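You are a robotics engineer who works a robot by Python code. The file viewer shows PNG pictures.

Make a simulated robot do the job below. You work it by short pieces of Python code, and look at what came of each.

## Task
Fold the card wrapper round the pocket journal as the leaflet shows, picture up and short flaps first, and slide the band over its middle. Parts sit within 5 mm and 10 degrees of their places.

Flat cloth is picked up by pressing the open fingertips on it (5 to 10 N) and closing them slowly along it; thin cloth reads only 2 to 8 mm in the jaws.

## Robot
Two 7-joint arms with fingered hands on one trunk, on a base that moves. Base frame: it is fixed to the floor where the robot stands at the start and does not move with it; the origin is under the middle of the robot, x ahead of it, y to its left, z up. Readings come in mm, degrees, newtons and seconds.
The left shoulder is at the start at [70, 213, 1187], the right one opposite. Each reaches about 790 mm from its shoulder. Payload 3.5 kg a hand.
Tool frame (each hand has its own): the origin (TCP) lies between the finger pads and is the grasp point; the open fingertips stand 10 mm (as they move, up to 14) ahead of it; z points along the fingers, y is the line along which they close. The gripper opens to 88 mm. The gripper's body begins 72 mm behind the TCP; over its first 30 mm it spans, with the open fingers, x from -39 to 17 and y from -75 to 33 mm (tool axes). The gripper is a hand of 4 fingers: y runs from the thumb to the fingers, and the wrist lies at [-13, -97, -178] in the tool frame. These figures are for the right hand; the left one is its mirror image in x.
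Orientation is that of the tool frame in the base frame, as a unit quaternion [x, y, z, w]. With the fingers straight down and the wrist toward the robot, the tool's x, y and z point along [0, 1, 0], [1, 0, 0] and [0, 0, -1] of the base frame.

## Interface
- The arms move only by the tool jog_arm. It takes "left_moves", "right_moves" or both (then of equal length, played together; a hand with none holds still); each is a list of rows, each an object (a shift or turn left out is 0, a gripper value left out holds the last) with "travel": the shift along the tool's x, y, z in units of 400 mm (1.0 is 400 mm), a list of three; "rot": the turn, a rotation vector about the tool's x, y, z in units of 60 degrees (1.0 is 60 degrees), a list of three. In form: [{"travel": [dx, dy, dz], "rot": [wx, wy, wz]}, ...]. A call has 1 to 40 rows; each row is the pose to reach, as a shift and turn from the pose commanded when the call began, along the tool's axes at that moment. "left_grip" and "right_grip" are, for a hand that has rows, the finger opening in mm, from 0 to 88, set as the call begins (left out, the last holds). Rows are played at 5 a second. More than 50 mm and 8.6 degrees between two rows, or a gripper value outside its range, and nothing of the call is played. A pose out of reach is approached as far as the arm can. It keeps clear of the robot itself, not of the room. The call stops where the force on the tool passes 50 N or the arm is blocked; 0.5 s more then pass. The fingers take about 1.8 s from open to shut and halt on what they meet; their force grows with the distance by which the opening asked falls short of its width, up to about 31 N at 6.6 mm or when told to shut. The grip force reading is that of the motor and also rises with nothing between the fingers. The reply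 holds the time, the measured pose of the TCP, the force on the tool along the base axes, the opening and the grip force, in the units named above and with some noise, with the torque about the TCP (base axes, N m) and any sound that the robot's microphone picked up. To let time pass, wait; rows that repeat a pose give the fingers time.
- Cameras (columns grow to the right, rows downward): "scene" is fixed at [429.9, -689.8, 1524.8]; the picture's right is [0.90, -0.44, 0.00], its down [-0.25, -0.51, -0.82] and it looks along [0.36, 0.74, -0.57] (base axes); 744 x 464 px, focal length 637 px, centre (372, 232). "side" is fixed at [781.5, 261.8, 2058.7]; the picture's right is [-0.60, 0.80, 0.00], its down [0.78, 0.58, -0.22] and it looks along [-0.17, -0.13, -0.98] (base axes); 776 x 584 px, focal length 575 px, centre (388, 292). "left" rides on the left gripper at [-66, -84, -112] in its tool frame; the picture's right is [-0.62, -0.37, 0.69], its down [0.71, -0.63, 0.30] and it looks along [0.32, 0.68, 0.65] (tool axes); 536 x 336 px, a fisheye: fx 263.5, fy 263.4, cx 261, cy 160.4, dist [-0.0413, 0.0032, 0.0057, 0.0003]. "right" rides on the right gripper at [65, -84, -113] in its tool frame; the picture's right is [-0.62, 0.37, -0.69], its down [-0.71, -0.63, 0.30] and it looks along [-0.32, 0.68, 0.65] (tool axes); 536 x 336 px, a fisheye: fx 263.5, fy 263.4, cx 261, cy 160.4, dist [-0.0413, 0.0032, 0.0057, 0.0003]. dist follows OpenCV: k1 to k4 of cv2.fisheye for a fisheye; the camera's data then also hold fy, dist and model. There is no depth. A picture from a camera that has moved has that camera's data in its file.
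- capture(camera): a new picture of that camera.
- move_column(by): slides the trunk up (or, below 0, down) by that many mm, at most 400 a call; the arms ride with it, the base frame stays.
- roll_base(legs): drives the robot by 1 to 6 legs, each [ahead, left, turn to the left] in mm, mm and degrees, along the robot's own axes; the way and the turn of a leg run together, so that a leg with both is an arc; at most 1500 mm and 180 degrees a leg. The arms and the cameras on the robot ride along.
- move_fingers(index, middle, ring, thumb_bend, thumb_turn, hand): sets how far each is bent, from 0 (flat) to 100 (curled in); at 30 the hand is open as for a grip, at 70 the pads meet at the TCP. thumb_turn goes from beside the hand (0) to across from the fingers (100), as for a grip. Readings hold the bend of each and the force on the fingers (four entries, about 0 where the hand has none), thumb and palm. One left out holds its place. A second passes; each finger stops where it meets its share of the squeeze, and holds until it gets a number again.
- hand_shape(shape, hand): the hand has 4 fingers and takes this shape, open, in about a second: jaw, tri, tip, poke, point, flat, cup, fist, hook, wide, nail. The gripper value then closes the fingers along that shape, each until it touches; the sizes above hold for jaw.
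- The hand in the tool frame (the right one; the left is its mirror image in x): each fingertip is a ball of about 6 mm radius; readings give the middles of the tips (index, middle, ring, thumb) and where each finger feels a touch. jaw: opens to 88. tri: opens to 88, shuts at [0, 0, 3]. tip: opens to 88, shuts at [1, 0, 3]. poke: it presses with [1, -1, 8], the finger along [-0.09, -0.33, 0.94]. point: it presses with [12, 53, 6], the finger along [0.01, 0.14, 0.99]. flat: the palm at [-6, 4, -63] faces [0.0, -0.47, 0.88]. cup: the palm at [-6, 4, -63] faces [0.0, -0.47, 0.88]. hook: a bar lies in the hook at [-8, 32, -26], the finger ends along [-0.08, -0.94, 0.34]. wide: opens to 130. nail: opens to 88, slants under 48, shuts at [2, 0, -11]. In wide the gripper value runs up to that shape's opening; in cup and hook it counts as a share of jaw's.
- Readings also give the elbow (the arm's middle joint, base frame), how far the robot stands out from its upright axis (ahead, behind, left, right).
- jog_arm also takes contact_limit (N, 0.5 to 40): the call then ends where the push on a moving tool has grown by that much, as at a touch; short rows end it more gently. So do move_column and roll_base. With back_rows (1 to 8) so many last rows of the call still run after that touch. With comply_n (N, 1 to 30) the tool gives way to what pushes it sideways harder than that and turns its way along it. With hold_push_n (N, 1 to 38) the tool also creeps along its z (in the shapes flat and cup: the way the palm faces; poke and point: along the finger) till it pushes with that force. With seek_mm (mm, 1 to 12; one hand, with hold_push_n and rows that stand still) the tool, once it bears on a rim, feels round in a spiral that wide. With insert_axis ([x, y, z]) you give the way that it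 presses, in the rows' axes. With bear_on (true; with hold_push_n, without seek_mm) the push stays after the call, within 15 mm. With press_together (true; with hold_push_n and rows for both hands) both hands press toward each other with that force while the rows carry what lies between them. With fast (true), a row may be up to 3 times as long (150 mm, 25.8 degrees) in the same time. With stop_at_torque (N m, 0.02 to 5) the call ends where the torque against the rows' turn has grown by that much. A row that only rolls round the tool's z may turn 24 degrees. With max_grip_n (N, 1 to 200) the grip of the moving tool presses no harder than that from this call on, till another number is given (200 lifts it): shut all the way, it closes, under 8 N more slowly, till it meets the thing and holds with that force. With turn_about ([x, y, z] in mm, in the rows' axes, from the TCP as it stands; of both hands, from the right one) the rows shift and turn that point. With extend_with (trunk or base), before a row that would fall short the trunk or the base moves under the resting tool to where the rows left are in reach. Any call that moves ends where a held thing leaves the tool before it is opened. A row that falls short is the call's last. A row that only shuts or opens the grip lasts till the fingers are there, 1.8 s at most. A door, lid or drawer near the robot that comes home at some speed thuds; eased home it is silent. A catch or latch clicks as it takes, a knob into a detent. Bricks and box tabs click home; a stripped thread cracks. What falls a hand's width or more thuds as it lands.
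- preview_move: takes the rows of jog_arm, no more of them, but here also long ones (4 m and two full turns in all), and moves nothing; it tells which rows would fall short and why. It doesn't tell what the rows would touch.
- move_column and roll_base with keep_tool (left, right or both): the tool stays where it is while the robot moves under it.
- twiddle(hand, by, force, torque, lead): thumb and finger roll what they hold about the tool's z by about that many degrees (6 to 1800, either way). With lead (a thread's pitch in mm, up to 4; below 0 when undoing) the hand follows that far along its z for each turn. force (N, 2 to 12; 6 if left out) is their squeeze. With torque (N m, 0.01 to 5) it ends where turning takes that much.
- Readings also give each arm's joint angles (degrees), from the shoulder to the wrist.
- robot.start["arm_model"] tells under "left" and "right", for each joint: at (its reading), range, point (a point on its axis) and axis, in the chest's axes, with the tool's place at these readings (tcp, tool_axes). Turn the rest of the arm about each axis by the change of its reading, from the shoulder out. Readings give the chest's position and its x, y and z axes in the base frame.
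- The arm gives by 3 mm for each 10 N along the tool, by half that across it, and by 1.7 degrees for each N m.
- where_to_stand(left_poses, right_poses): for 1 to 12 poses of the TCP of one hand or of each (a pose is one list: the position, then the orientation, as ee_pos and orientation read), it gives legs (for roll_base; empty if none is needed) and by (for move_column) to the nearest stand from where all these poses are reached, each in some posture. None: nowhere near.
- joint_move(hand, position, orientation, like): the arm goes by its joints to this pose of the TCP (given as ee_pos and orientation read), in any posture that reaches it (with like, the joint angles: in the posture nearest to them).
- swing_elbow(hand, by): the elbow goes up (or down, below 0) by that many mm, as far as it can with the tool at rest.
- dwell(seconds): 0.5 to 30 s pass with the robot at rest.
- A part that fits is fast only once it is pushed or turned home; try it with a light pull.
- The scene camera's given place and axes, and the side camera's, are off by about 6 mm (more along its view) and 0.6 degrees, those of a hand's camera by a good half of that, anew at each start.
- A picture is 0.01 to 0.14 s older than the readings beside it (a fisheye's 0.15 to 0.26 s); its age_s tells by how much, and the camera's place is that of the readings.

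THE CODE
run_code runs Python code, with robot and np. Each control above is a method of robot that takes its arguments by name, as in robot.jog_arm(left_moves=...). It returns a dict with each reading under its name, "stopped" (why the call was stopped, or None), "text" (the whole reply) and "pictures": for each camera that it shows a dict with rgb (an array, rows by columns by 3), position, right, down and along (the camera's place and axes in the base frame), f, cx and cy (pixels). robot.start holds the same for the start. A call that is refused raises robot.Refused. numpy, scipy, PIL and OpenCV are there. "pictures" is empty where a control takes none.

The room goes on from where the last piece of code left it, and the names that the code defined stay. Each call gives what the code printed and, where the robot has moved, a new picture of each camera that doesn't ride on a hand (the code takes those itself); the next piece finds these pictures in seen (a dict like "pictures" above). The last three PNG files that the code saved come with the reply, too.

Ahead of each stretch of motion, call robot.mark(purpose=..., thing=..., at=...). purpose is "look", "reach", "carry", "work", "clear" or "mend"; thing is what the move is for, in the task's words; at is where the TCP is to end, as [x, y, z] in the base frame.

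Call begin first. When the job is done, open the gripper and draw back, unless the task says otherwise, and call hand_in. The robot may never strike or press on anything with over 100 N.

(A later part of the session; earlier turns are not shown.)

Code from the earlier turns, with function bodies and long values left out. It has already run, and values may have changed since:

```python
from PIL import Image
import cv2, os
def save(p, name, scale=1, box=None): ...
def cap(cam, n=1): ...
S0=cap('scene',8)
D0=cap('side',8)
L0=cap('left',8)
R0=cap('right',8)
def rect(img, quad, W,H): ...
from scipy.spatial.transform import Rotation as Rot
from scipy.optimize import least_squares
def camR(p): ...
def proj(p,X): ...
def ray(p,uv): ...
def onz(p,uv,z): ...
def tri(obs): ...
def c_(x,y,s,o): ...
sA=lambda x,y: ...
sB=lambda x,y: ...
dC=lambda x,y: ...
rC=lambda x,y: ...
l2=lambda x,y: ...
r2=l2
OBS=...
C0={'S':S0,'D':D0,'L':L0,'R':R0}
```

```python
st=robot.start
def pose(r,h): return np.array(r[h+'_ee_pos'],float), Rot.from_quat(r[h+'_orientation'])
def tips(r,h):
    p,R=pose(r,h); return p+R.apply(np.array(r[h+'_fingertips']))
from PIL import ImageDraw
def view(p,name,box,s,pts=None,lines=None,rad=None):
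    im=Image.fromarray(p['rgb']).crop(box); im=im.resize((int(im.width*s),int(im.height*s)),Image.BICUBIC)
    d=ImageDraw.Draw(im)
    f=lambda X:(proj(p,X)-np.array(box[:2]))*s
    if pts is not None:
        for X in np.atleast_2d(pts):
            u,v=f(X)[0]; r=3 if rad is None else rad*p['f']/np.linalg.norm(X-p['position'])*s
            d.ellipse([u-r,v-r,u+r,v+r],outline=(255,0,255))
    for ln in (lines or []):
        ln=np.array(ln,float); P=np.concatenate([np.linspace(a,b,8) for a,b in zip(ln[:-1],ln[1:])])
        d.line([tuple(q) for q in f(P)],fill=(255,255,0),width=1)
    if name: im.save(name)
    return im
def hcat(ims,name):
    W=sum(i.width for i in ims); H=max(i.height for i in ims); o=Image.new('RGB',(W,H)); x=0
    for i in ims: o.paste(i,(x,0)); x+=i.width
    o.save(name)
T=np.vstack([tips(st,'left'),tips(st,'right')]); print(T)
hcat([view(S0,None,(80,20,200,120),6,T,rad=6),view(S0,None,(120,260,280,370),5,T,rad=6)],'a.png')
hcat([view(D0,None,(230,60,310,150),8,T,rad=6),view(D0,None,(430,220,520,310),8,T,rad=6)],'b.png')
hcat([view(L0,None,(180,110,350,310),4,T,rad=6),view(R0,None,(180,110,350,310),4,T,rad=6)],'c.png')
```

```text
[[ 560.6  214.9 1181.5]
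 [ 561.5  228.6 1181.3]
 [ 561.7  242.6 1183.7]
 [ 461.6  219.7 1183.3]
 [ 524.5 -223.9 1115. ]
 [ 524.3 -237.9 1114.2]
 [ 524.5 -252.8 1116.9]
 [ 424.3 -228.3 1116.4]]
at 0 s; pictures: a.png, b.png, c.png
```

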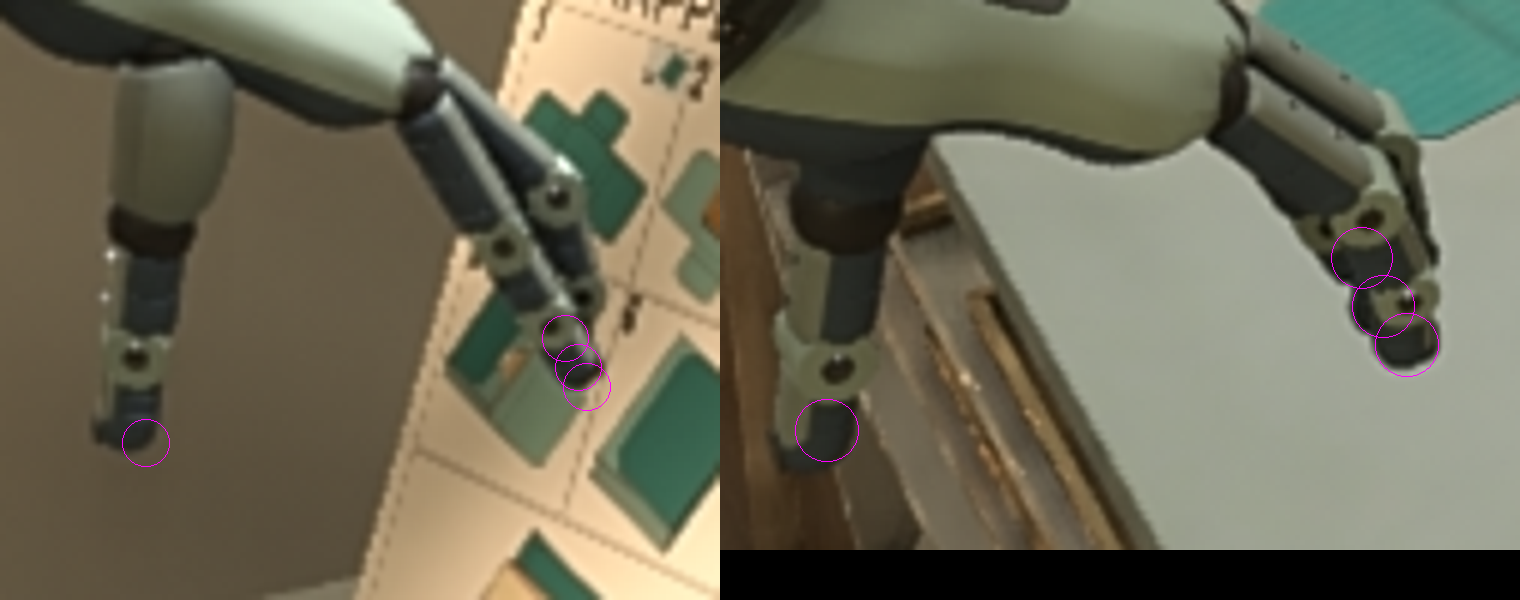

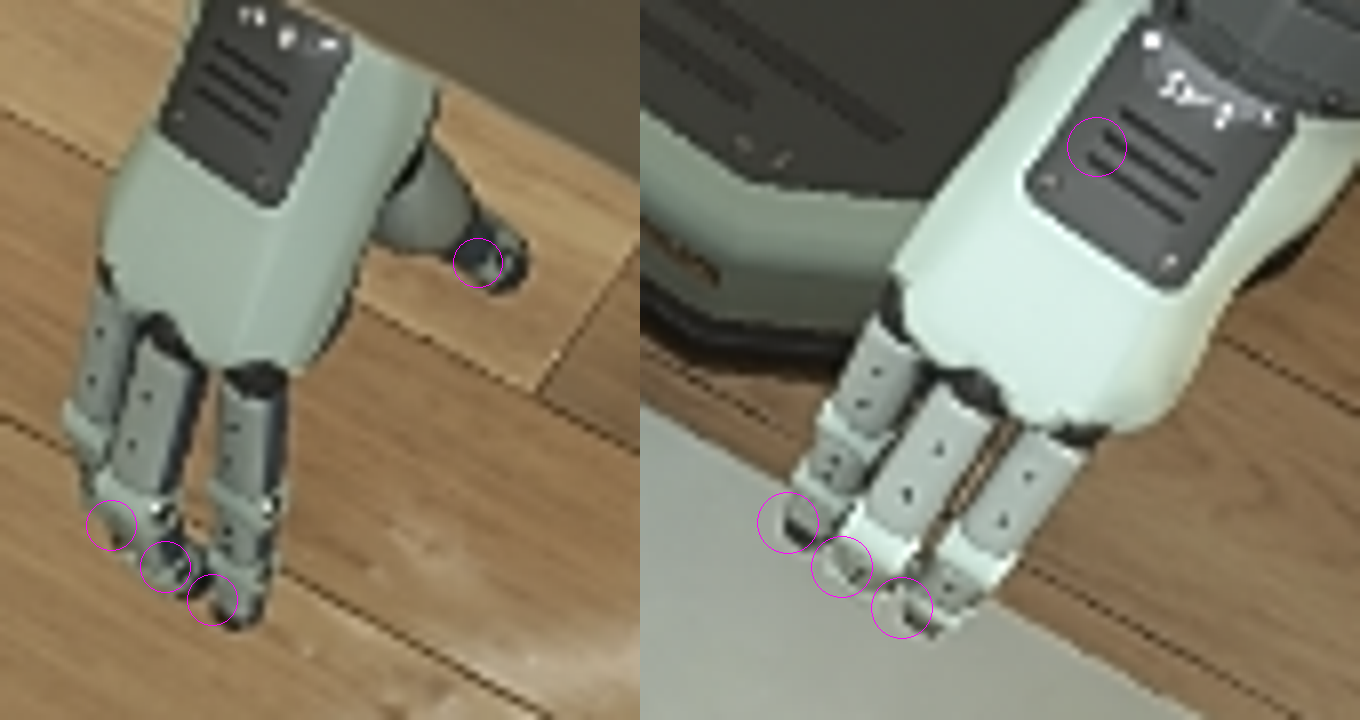

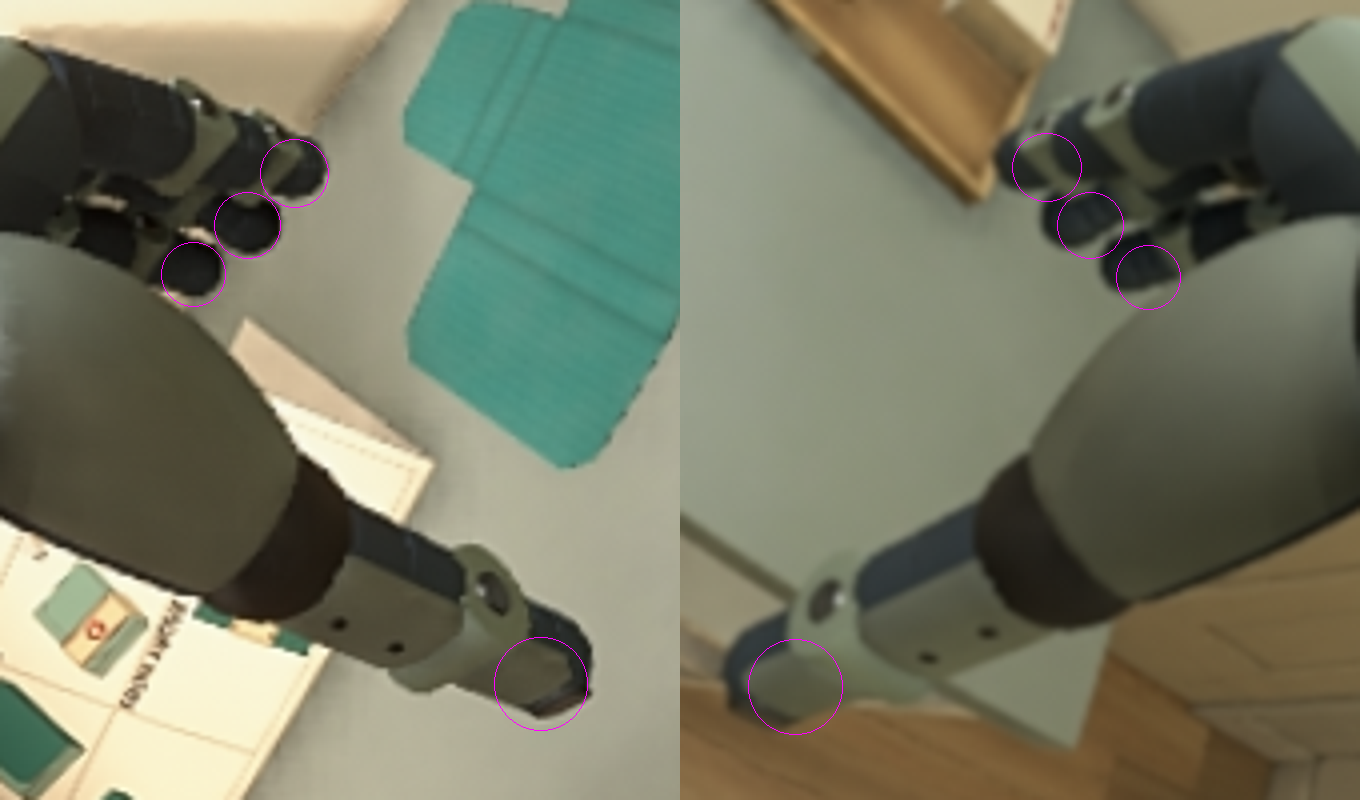

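```python
def adj(p,x):
    # x: shift in camera axes (mm), rotation in camera axes (deg)
    q=dict(p); M=camR(p); q['position']=p['position']+M.T@x[:3]
    M2=Rot.from_rotvec(np.radians(x[3:6])).as_matrix()@M
    q['right'],q['down'],q['along']=M2; return q
names=list(OBS); X0=np.array([tri([(C0[c],uv) for c,uv in OBS[k].items()])[0] for k in names])
TIPOBS=[('S',T[3],c_(130,428,6,(80,20))),('S',T[0],c_(579,369,6,(80,20))),('S',T[6],c_(684,340,5,(120,260))),('S',T[7],c_(102,436,5,(120,260))),
 ('D',T[4],c_(236,602,8,(230,60))),('D',T[7],c_(500,262,8,(230,60))),('D',T[0],c_(808-640,520,8,(430,220))),('D',T[2],c_(925-640,608,8,(430,220))),
 ('L',T[0],c_(297,168,4,(180,110))),('L',T[1],c_(250,226,4,(180,110))),('L',T[2],c_(195,268,4,(180,110))),
 ('R',T[4],c_(1027-680,160,4,(180,110))),('R',T[5],c_(1073-680,218,4,(180,110))),('R',T[6],c_(1132-680,262,4,(180,110)))]
def res(x):
    cs={c:adj(C0[c],x[6*i:6*i+6]) for i,c in enumerate('SDLR')}; X=x[24:].reshape(-1,3); r=[]
    for k,P in zip(names,X):
        for c,uv in OBS[k].items(): r+=list((proj(cs[c],P)[0]-uv)/0.4)
    for c,P,uv in TIPOBS: r+=list((proj(cs[c],P)[0]-uv)/(1.2 if c in 'SD' else 2))
    for i,c in enumerate('SDLR'):
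        s=1 if c in 'SD' else .55
        r+=list(x[6*i:6*i+6]/(s*np.array([4,4,7,.4,.4,.4])))
    r+=list((X[:4,2]-X[:4,2].mean())/.2); r+=list((X[12:16,2]-X[12:16,2].mean())/.2); r+=[(X[18,2]-X[19,2])/.3]
    return np.array(r)
s=least_squares(res,np.r_[np.zeros(24),X0.ravel()],loss='soft_l1')
CAL={c:s.x[6*i:6*i+6] for i,c in enumerate('SDLR')}; X=dict(zip(names,s.x[24:].reshape(-1,3)))
for c in CAL: print(c,CAL[c].round(2).tolist())
C={c:adj(C0[c],CAL[c]) for c in CAL}
for k in names: print(k,X[k],[(proj(C[c],X[k])[0]-uv).round(1).tolist() for c,uv in OBS[k].items()])
for c,P,uv in TIPOBS: print(c,proj(C[c],P)[0]-uv)
def ortho(p,z,x0,x1,y0,y1,s=1,grid=50):
    xs=np.arange(x1,x0,-1/s)-.5/s; ys=np.arange(y1,y0,-1/s)-.5/s
    XX,YY=np.meshgrid(xs,ys,indexing='ij'); uv=proj(p,np.c_[XX.ravel(),YY.ravel(),np.full(XX.size,z)])-.5
    im=cv2.remap(p['rgb'],uv[:,0].reshape(XX.shape).astype('f4'),uv[:,1].reshape(XX.shape).astype('f4'),cv2.INTER_CUBIC)
    im=Image.fromarray(im); d=ImageDraw.Draw(im)
    if grid:
        for x in range(int(np.ceil(x0/grid))*grid,int(x1),grid):
            d.text((2,(x1-x)*s-5),str(x),fill=(255,255,0))
            for y in range(int(np.ceil(y0/grid))*grid,int(y1),grid):
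                u,v=(y1-y)*s,(x1-x)*s; d.line([u-3,v,u+3,v],fill=(255,0,255)); d.line([u,v-3,u,v+3],fill=(255,0,255))
        for y in range(int(np.ceil(y0/grid))*grid,int(y1),grid): d.text(((y1-y)*s-8,2),str(y),fill=(255,255,0))
    return im
ZT=X['w_nl'][2]
ortho(C['D'],ZT,300,1100,-600,900,1,100).save('a.png')
ortho(C['S'],ZT,300,1100,-600,900,1,100).save('b.png')
```

```text
S [-1.69, 1.11, 8.29, 0.07, -0.04, -0.12]
D [-1.64, -2.17, -2.45, 0.2, 0.2, -0.13]
L [-1.12, 0.2, -0.64, 0.26, -0.41, -0.01]
R [3.22, 1.37, -4.32, 0.02, -0.0, -0.11]
w_nl [651.6 233.  857.4] [[0.4, -0.1], [-0.1, -0.1], [0.1, 0.7]]
w_nr [688.9 131.8 857.4] [[0.3, -0.1], [-0.5, -0.2], [0.1, 1.5], [-0.2, -0.1]]
w_fr [835.2 183.1 857.4] [[-0.1, 0.2], [0.1, 0.3], [0.1, -0.2]]
w_fl [797.9 286.4 857.4] [[-0.3, -0.4], [0.0, 0.1], [0.2, -0.7]]
pic_nl [ 797.9 -127.1  889.7] [[-0.3, -0.0], [-0.0, 0.4], [0.3, 0.3]]
pic_nr [ 804.7 -189.1  882.9] [[-0.4, 0.3], [-0.5, 0.2], [0.1, -0.4]]
pic_fr [ 895.1 -178.1  882.7] [[0.1, -0.1], [-0.0, -0.2], [-0.4, 0.0]]
pic_fl [ 887.8 -117.3  889.3] [[-0.1, -0.1], [0.2, 0.2], [0.3, 0.5]]
j_nl [ 770.3 -110.7  890.6] [[0.0, 0.2], [0.2, -0.1], [0.1, -0.4]]
j_nr [ 782.  -213.3  880.5] [[0.1, -0.1], [0.4, 0.0], [0.1, 0.2]]
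j_fr [ 929.  -197.1  878.5] [[-0.0, -0.3], [-0.2, -0.0], [-0.5, 0.6]]
j_fl [916.9 -94.8 890.9] [[-0.3, 0.4], [-0.2, 0.1], [0.3, -0.5]]
b_nl [ 838.8 -256.1  893.3] [[-0.0, 0.4], [0.1, 0.2], [0.1, -0.2]]
b_nr [ 851.8 -314.9  893.3] [[-0.2, -0.1], [-0.4, -0.0], [0.1, 0.0]]
b_fr [ 969.  -289.1  893.3] [[0.1, -0.3], [-0.1, -0.3], [-0.5, 0.1]]
b_fl [ 955.7 -230.1  893.3] [[0.3, -0.1], [0.2, -0.1], [-0.3, 0.1]]
b_nl0 [ 839.2 -256.   862.2] [[0.1, 0.1], [0.4, 0.0], [0.3, -0.0]]
b_o [ 903.5 -272.7  893.6] [[0.1, -0.0], [0.1, -0.0], [0.0, 0.0]]
t_nl [721.1 -15.7 869.8] [[-0.2, -0.1], [-0.1, -0.1], [-0.2, 0.1], [-0.6, -0.8]]
t_fl [940.2   9.5 869.8] [[0.0, 0.3], [-0.4, -0.0], [-0.2, -0.2], [0.0, 0.6]]
st_n [794.1 -72.  871.8] [[0.5, -0.0], [0.3, -0.3], [-0.1, -0.1]]
st_f [883.5 -60.9 870.9] [[-0.1, 0.1], [0.1, 0.1], [0.2, 0.0]]
S [0.5 0.1]
S [-0.1  0.4]
S [0.6 0.6]
S [-0.6 -0.8]
D [-0.1 -0.4]
D [-0.1 -0.2]
D [ 0.4 -0.4]
D [-0.  -0.8]
L [-0.9  0. ]
L [-0.9 -1.6]
L [-0.7  0.1]
R [0.3 0. ]
R [-0.5 -0.2]
R [-0.8  1.5]
at 0 s; pictures: a.png, b.png
```

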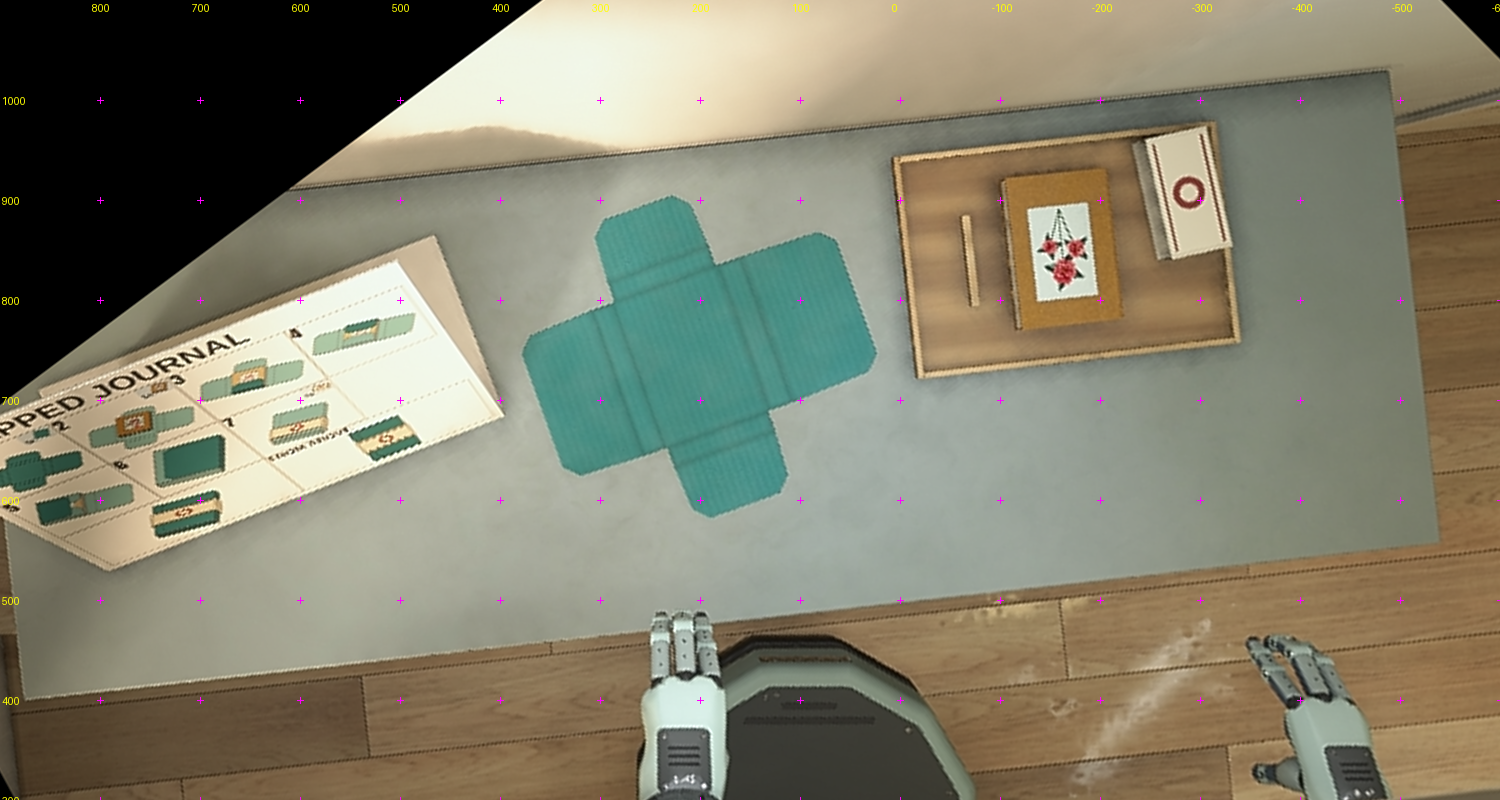

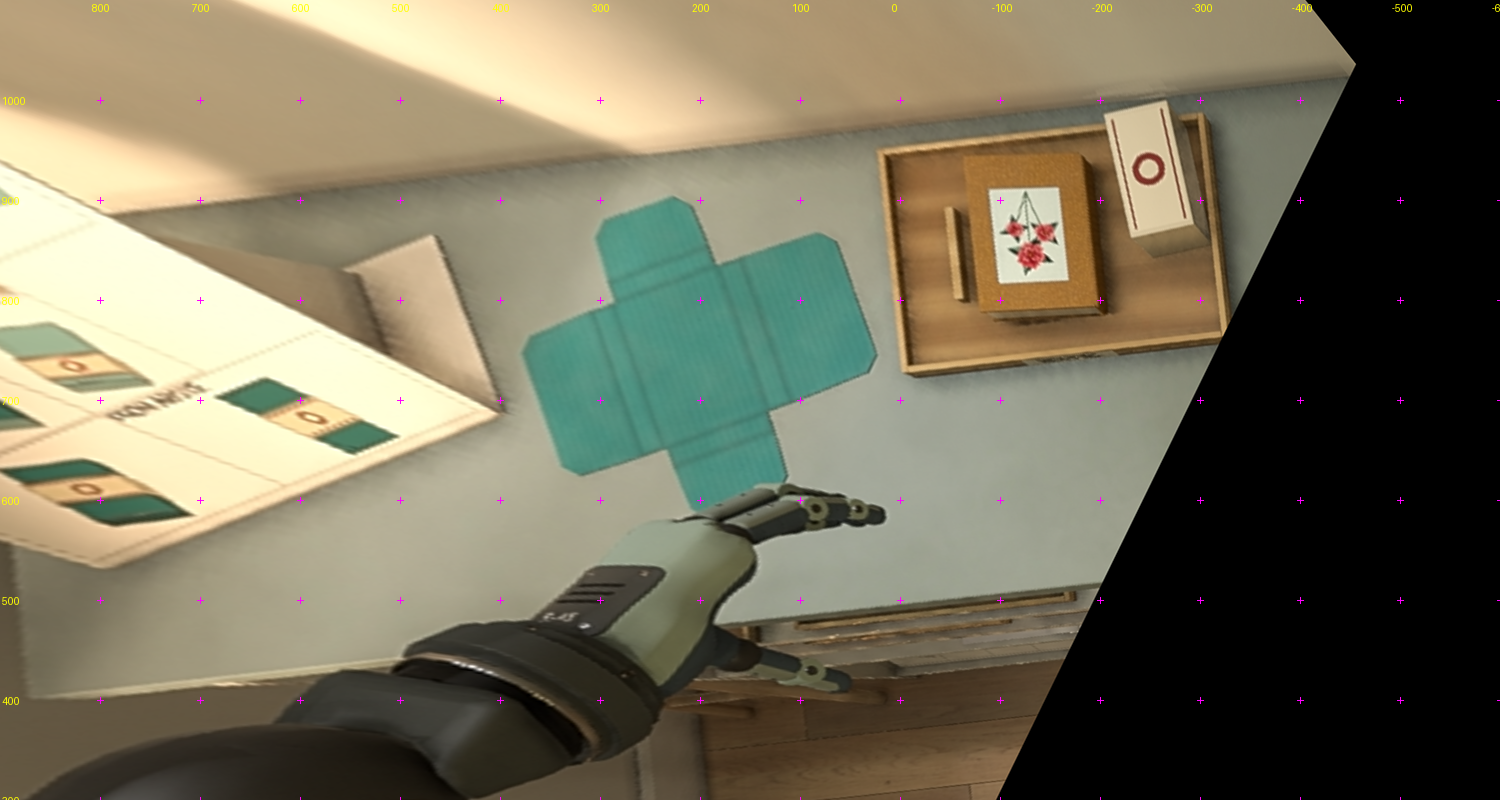

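```python
def ortho2(p,c,ang,z,u0,u1,v0,v1,s=3,grid=20):
    # u along heading ang (up in picture), v to its left
    a=np.radians(ang); eu=np.array([np.cos(a),np.sin(a)]); ev=np.array([-np.sin(a),np.cos(a)])
    us=np.arange(u1,u0,-1/s)-.5/s; vs=np.arange(v1,v0,-1/s)-.5/s
    U,V=np.meshgrid(us,vs,indexing='ij'); XY=np.array(c[:2])+U.ravel()[:,None]*eu+V.ravel()[:,None]*ev
    uv=proj(p,np.c_[XY,np.full(len(XY),z)])-.5
    arr=cv2.remap(p['rgb'],uv[:,0].reshape(U.shape).astype('f4'),uv[:,1].reshape(U.shape).astype('f4'),cv2.INTER_CUBIC)
    im=Image.fromarray(arr); d=ImageDraw.Draw(im)
    if grid:
        for x in range(int(np.ceil(u0/grid))*grid,int(u1),grid):
            d.text((2,(u1-x)*s-5),str(x),fill=(255,255,0))
            for y in range(int(np.ceil(v0/grid))*grid,int(v1),grid):
                u,v=(v1-y)*s,(u1-x)*s; d.line([u-2,v,u+2,v],fill=(255,0,255)); d.line([u,v-2,u,v+2],fill=(255,0,255))
        for y in range(int(np.ceil(v0/grid))*grid,int(v1),grid): d.text(((v1-y)*s-8,2),str(y),fill=(255,255,0))
    return im,arr,us,vs
WC=np.mean([X[k] for k in ['w_nl','w_nr','w_fr','w_fl']],0)
d=X['w_fl']+X['w_fr']-X['w_nl']-X['w_nr']; WA=np.degrees(np.arctan2(d[1],d[0])); print(WC,WA)
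def prof(p,c,ang,z):
    im,arr,us,vs=ortho2(p,c,ang,z,-190,190,-210,210,4,0); a=arr.astype(float); g=(a[...,1]-a[...,0])/a[...,1]
    def edges(y,xs):
        t=(np.percentile(y,95)+np.percentile(y,3))/2; i=np.where(np.diff(np.sign(y-t))!=0)[0]; return xs[i].round(1).tolist()
    out={}
    for v in (-25,0,25): out['v%d'%v]=edges(g[:,np.abs(vs-v)<8].mean(1),us)
    for u in (-125,-50,0,50,125): out['u%d'%u]=edges(g[np.abs(us-u)<8].mean(0),vs)
    from scipy.signal import find_peaks
    y=a[:,np.abs(vs)<40,1].mean(1); out['cu']=us[find_peaks(-y,prominence=4)[0]].round(1).tolist()
    y=a[np.abs(us)<60,:,1].mean(0); out['cv']=vs[find_peaks(-y,prominence=4)[0]].round(1).tolist()
    return out
for c in 'DSL':
    print(c); 
    for k,v in prof(C[c],WC,WA,ZT).items(): print('  ',k,v)
ortho2(C['L'],WC,WA,ZT,-190,190,-230,230)[0].save('a.png')
for k1,k2 in [('j_nl','j_nr'),('j_fl','j_fr'),('j_nl','j_fl'),('j_nr','j_fr'),('b_nl','b_nr'),('b_fl','b_fr'),('b_nl','b_fl'),('b_nr','b_fr')]:
    d=X[k2]-X[k1]; print(k1,k2,np.linalg.norm(d).round(1),np.degrees(np.arctan2(d[1],d[0])).round(1),np.degrees(np.arcsin(d[2]/np.linalg.norm(d))).round(1))
```

```text
[743.4 208.6 857.4] 19.695729686457682
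D
   v-25 [158.1, -157.9]
   v0 [157.9, -157.9]
   v25 [158.1, -157.9]
   u-125 [51.4, -51.9]
   u-50 [158.1, -175.4]
   u0 [158.4, -175.1]
   u50 [158.6, -175.1]
   u125 [52.4, -51.4]
   cu [156.9, 97.9, 76.9, -77.9, -98.1, -156.6]
   cv [194.6, 156.9, 122.9, 78.4, 55.9, 33.9, 18.1, -20.1, -35.6, -55.9, -79.4, -91.6, -130.1, -138.1, -174.4]
S
   v-25 [156.6, -144.1]
   v0 [156.6, -145.6]
   v25 [157.1, -147.4]
   u-125 [52.4, -51.4]
   u-50 [158.4, -174.9]
   u0 [158.6, -174.9]
   u50 [158.6, -175.4]
   u125 [52.1, -52.1]
   cu [154.6, 97.6, 76.9, -77.6, -97.6, -162.6, -182.4]
   cv [194.4, 155.1, 79.4, 56.9, -54.9, -78.9, -174.9]
L
   v-25 [157.1, -155.9]
   v0 [156.4, -155.6]
   v25 [157.1, -155.9]
   u-125 [49.4, -52.6]
   u-50 [156.1, -174.6]
   u0 [156.4, -173.9]
   u50 [157.1, -173.9]
   u125 [52.4, -51.1]
   cu [153.1, 98.4, 77.4, -75.6, -95.9, -154.9]
   cv [191.4, 153.4, 77.4, 54.9, -55.9, -79.6, -172.1]
j_nl j_nr 103.7 -83.5 -5.6
j_fl j_fr 103.7 -83.3 -6.9
j_nl j_fl 147.5 6.2 0.1
j_nr j_fr 147.9 6.3 -0.8
b_nl b_nr 60.3 -77.5 -0.1
b_fl b_fr 60.5 -77.3 -0.0
b_nl b_fl 119.8 12.5 -0.0
b_nr b_fr 120.0 12.4 0.0
at 0 s; pictures: a.png
```

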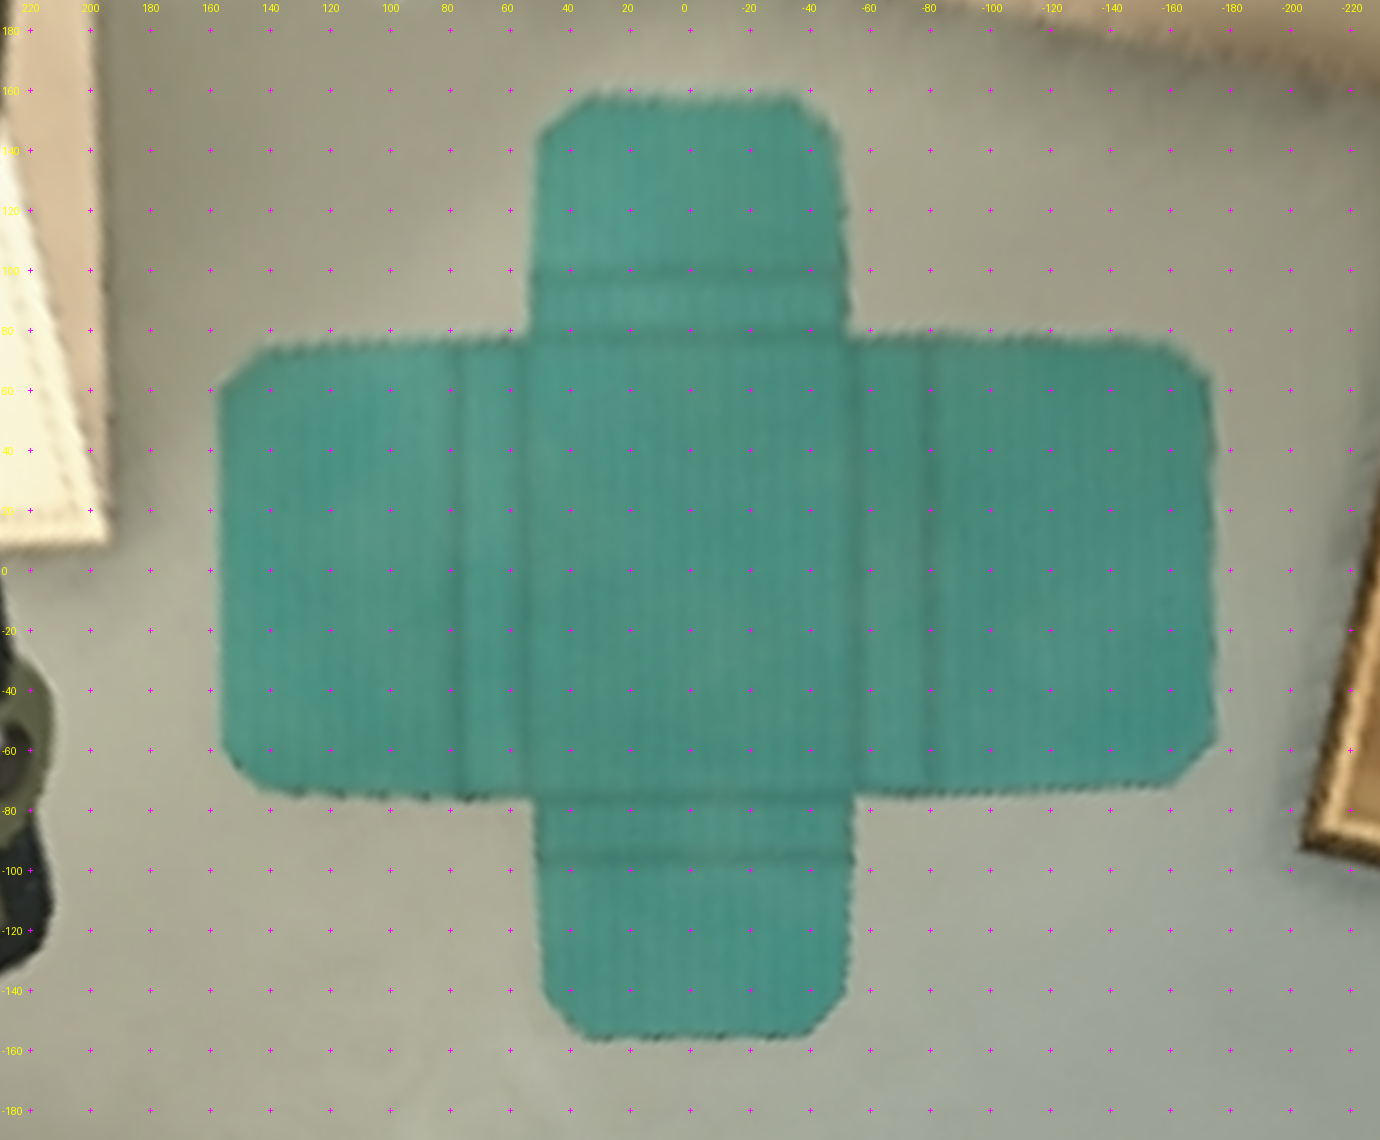

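```python
S0=cap('scene',24); D0=cap('side',24)
a=rect(S0['rgb'],[(172,5),(297.5,46),(250,196),(136,132)],2400,2000)[200:800,600:2400]
b=rect(D0['rgb'],[(745,600),(470,520),(472,420),(680,475)],2400,2000)[270:870,580:2380]
save(np.vstack([a,b]),'a.png',0.85)
im1=Image.fromarray(S0['rgb']).crop((190,38,250,82)).resize((900,660),Image.NEAREST)
im2=Image.fromarray(D0['rgb']).crop((605,505,655,549)).rotate(180).resize((750,660),Image.NEAREST)
hcat([im1,im2],'b.png')
```

```text
at 0 s; pictures: a.png, b.png
```

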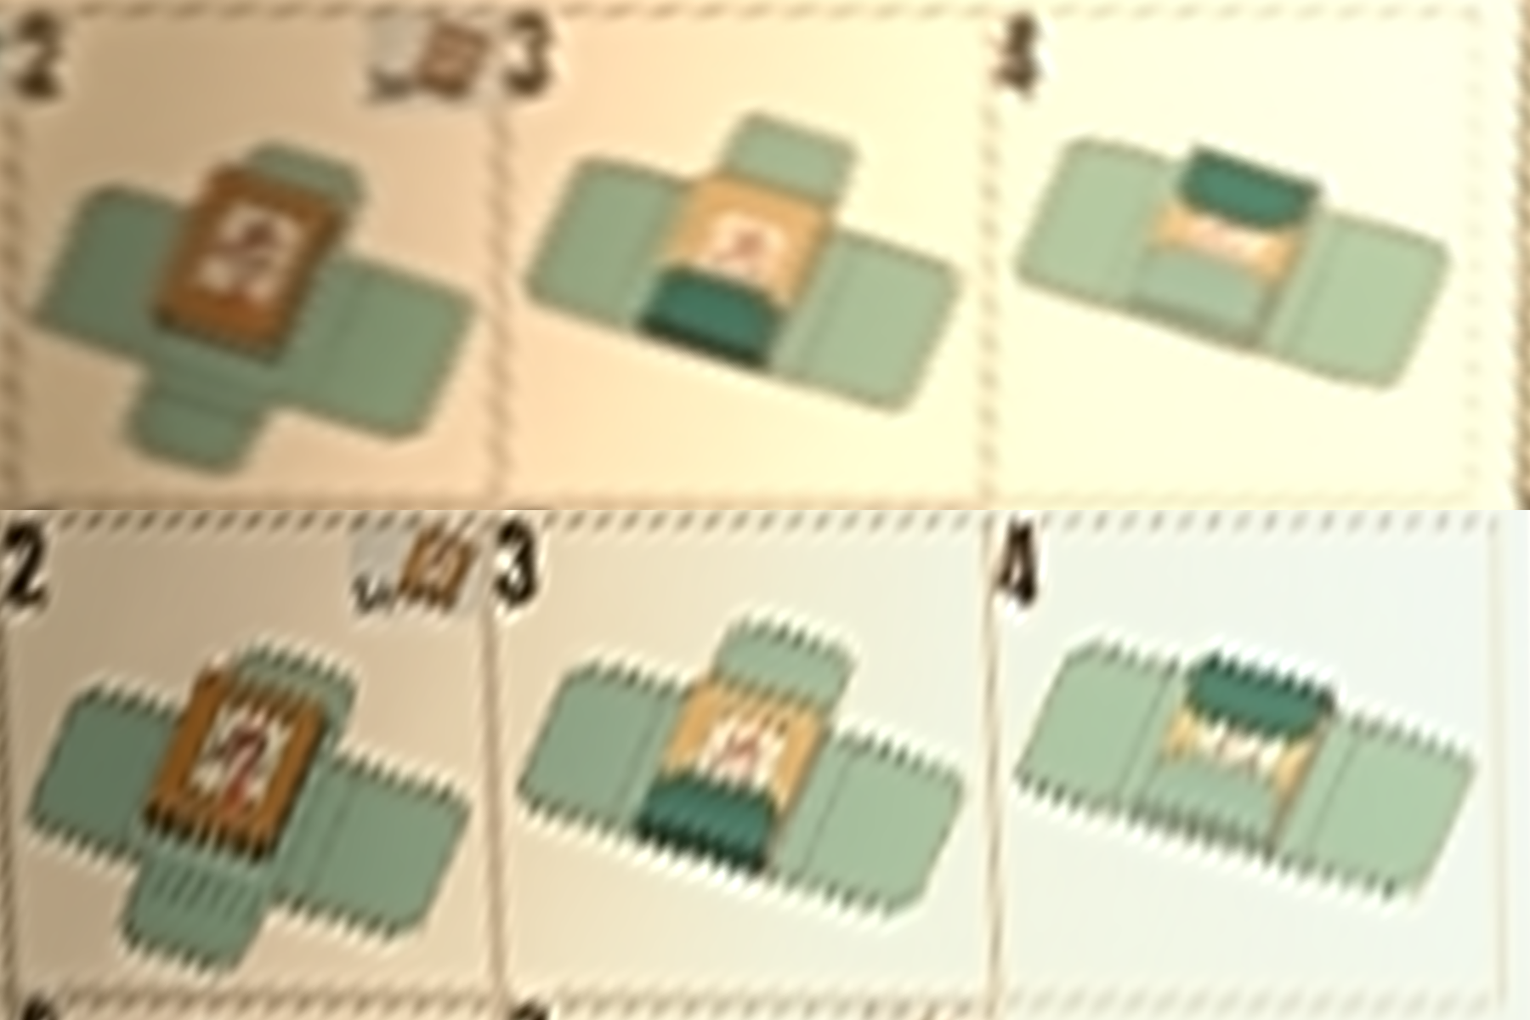

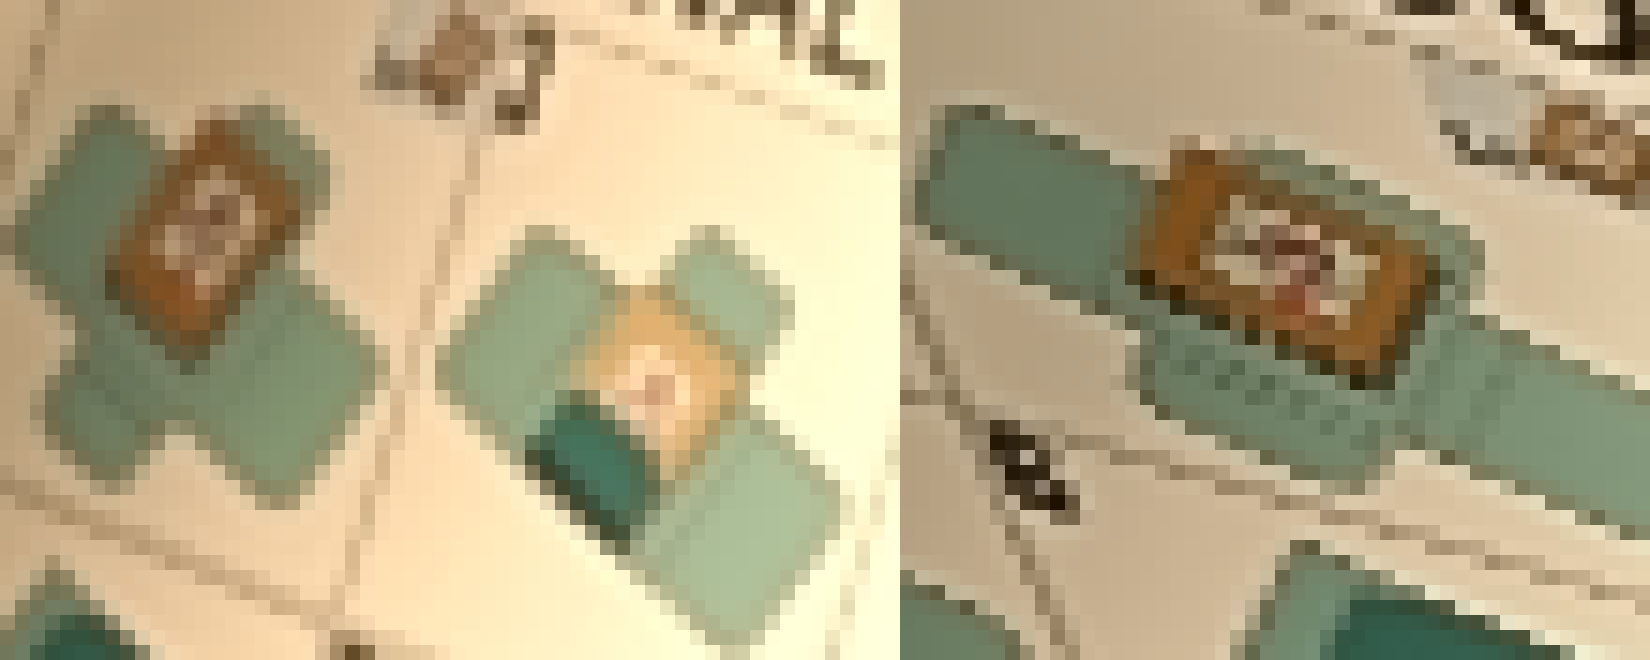

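```python
AM=st['arm_model']
def rod(a,t):
    K=np.array([[0,-a[2],a[1]],[a[2],0,-a[0]],[-a[1],a[0],0]]); return np.eye(3)+np.sin(t)*K+(1-np.cos(t))*K@K
MOD={h:dict(at=np.array(AM[h]['at']),rng=np.array(AM[h]['range']),pt=np.array(AM[h]['point']),ax=np.array(AM[h]['axis'])/np.linalg.norm(AM[h]['axis'],axis=1)[:,None],tcp=np.array(AM[h]['tcp']),R=np.array(AM[h]['tool_axes']).T) for h in ('left','right')}
def fk(h,q,chest):
    m=MOD[h]; R=chest[1].copy(); t=chest[0].copy(); pts=[];axs=[]
    for i in range(7):
        pts.append(R@m['pt'][i]+t); axs.append(R@m['ax'][i])
        Ri=rod(m['ax'][i],np.radians(q[i]-m['at'][i])); t=t+R@(m['pt'][i]-Ri@m['pt'][i]); R=R@Ri
    return R@m['tcp']+t,R@m['R'],np.array(pts),np.array(axs)
def chest_at(x,y,hd,z=1186.9): return np.array([x,y,z],float),rod([0,0,1],np.radians(hd))
def ik(h,p,Rm,chest,q0=None,it=60,margin=3):
    m=MOD[h]; q=np.array(m['at'] if q0 is None else q0,float); lo=m['rng'][:,0]+margin; hi=m['rng'][:,1]-margin
    for k in range(it):
        P,R,pts,axs=fk(h,q,chest); e=np.r_[p-P,200*Rot.from_matrix(Rm@R.T).as_rotvec()]
        if np.linalg.norm(e)<.3: break
        J=np.vstack([np.cross(axs,P-pts).T,200*axs.T]); w=np.ones(7)
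        for _ in range(3):
            Jw=J*w; dq=w*(Jw.T@np.linalg.solve(Jw@Jw.T+100*np.eye(6),e)); dq=np.degrees(dq)
            bad=((q<=lo)&(dq<0))|((q>=hi)&(dq>0))
            if not bad.any(): break
            w[bad]=0
        q=np.clip(q+dq*min(1,15/max(np.abs(dq).max(),1e-9)),lo,hi)
    return q,np.linalg.norm(e),pts
def down(yaw,pitch=0,roll=0):
    # tool y heads along yaw; pitch>0 tips the fingers forward (about tool x); roll about tool y
    R0=np.array([[0,1,0],[1,0,0],[0,0,-1.]]).T
    return rod([0,0,1],np.radians(yaw))@R0@rod([1,0,0],-np.radians(pitch))@rod([0,1,0],np.radians(roll))
def sweep(h,p,chest,pitch=0):
    out=[]
    q0,e,_=ik(h,np.array(p,float),down(0,pitch),chest)
    for sg in (-1,1):
        q=q0; last=None
        for a in range(0,200,10):
            q,e,_=ik(h,np.array(p,float),down(sg*a,pitch),chest,q)
            if e>2: break
            last=(sg*a,q.round().tolist())
        out.append(last)
    return out
for ch in [(150,0,6),(130,200,6),(130,200,20),(150,400,6),(130,200,-20)]:
  for z in (1187,1087):
    print(ch,z,'J',sweep('right',[850,-154,880],chest_at(*ch,z)))
    print('      W',sweep('right',[743,209,870],chest_at(*ch,z)))
```

```text
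(150, 0, 6) 1187 J [(-60, [83.0, -13.0, -21.0, 15.0, 34.0, -57.0, 53.0]), (60, [83.0, 15.0, 29.0, 17.0, -15.0, -55.0, -62.0])]
      W [None, None]
(150, 0, 6) 1087 J [(-70, [92.0, -14.0, -29.0, 15.0, 30.0, -75.0, 60.0]), (70, [91.0, 14.0, 35.0, 11.0, -3.0, -73.0, -77.0])]
      W [None, None]
(130, 200, 6) 1187 J [(-60, [82.0, 9.0, -24.0, 12.0, 13.0, -51.0, 53.0]), (20, [81.0, 28.0, 33.0, 11.0, -0.0, -45.0, -53.0])]
      W [(-70, [74.0, -20.0, 137.0, 8.0, 32.0, 90.0, -44.0]), (100, [84.0, 1.0, 26.0, 22.0, -26.0, -64.0, -74.0])]
(130, 200, 6) 1087 J [(-70, [91.0, 8.0, -29.0, 12.0, 15.0, -66.0, 57.0]), (30, [92.0, 30.0, 30.0, 11.0, -0.0, -59.0, -58.0])]
      W [(-40, [112.0, -20.0, 33.0, 54.0, 67.0, -21.0, 27.0]), (110, [95.0, 2.0, 32.0, 24.0, -20.0, -79.0, -81.0])]
(130, 200, 20) 1187 J [(-90, [80.0, 24.0, -30.0, 11.0, 9.0, -69.0, 83.0]), (40, [80.0, 51.0, 35.0, 17.0, -14.0, -56.0, -64.0])]
      W [(-110, [80.0, -14.0, -28.0, 11.0, 18.0, -100.0, 123.0]), (140, [81.0, 10.0, 30.0, 11.0, -6.0, -94.0, -122.0])]
(130, 200, 20) 1087 J [(-100, [92.0, 24.0, -38.0, 11.0, 0.0, -83.0, 94.0]), (50, [92.0, 49.0, 34.0, 11.0, -0.0, -74.0, -80.0])]
      W [(-70, [108.0, -13.0, 21.0, 47.0, 81.0, -39.0, 44.0]), (150, [92.0, 12.0, 30.0, 17.0, -19.0, -104.0, -113.0])]
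(150, 400, 6) 1187 J [None, None]
      W [(-140, [82.0, -4.0, -20.0, 11.0, -0.0, -102.0, 148.0]), (120, [83.0, 20.0, 29.0, 20.0, -26.0, -89.0, -105.0])]
(150, 400, 6) 1087 J [None, None]
      W [(-150, [93.0, -7.0, -22.0, 18.0, 20.0, -112.0, 134.0]), (140, [92.0, 15.0, 27.0, 15.0, -17.0, -108.0, -123.0])]
(130, 200, -20) 1187 J [None, None]
      W [None, None]
(130, 200, -20) 1087 J [None, None]
      W [None, None]
at 0 s; pictures: none, as the robot has not moved
```

```python
C0['S']=S0; C0['D']=D0; C={c:adj(C0[c],CAL[c]) for c in CAL}
ortho(C['D'],100,-100,500,-450,450,1.2,50).save('a.png')
hcat([view(C['S'],None,(80,270,290,464),4),view(C['R'],None,(0,50,290,320),3)],'b.png')
# vertical slices parallel to the table edge
def vslice(p,off):
    a=np.radians(6.3); n=np.array([np.cos(a),np.sin(a),0]); t=np.array([-np.sin(a),np.cos(a),0]); o=np.array([497.6,0,0])+off*n
    ts=np.arange(900,-600,-2.); zs=np.arange(900,-20,-2.); Z,Tt=np.meshgrid(zs,ts,indexing='ij')
    P=o+Tt.ravel()[:,None]*t+Z.ravel()[:,None]*np.array([0,0,1.]); uv=proj(p,P)-.5
    return cv2.remap(p['rgb'],uv[:,0].reshape(Z.shape).astype('f4'),uv[:,1].reshape(Z.shape).astype('f4'),cv2.INTER_CUBIC)
save(np.vstack([np.hstack([vslice(C['S'],o),vslice(C['R'],o)]) for o in (20,-20)]),'c.png')
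```

```text
at 0 s; pictures: a.png, b.png, c.png
```

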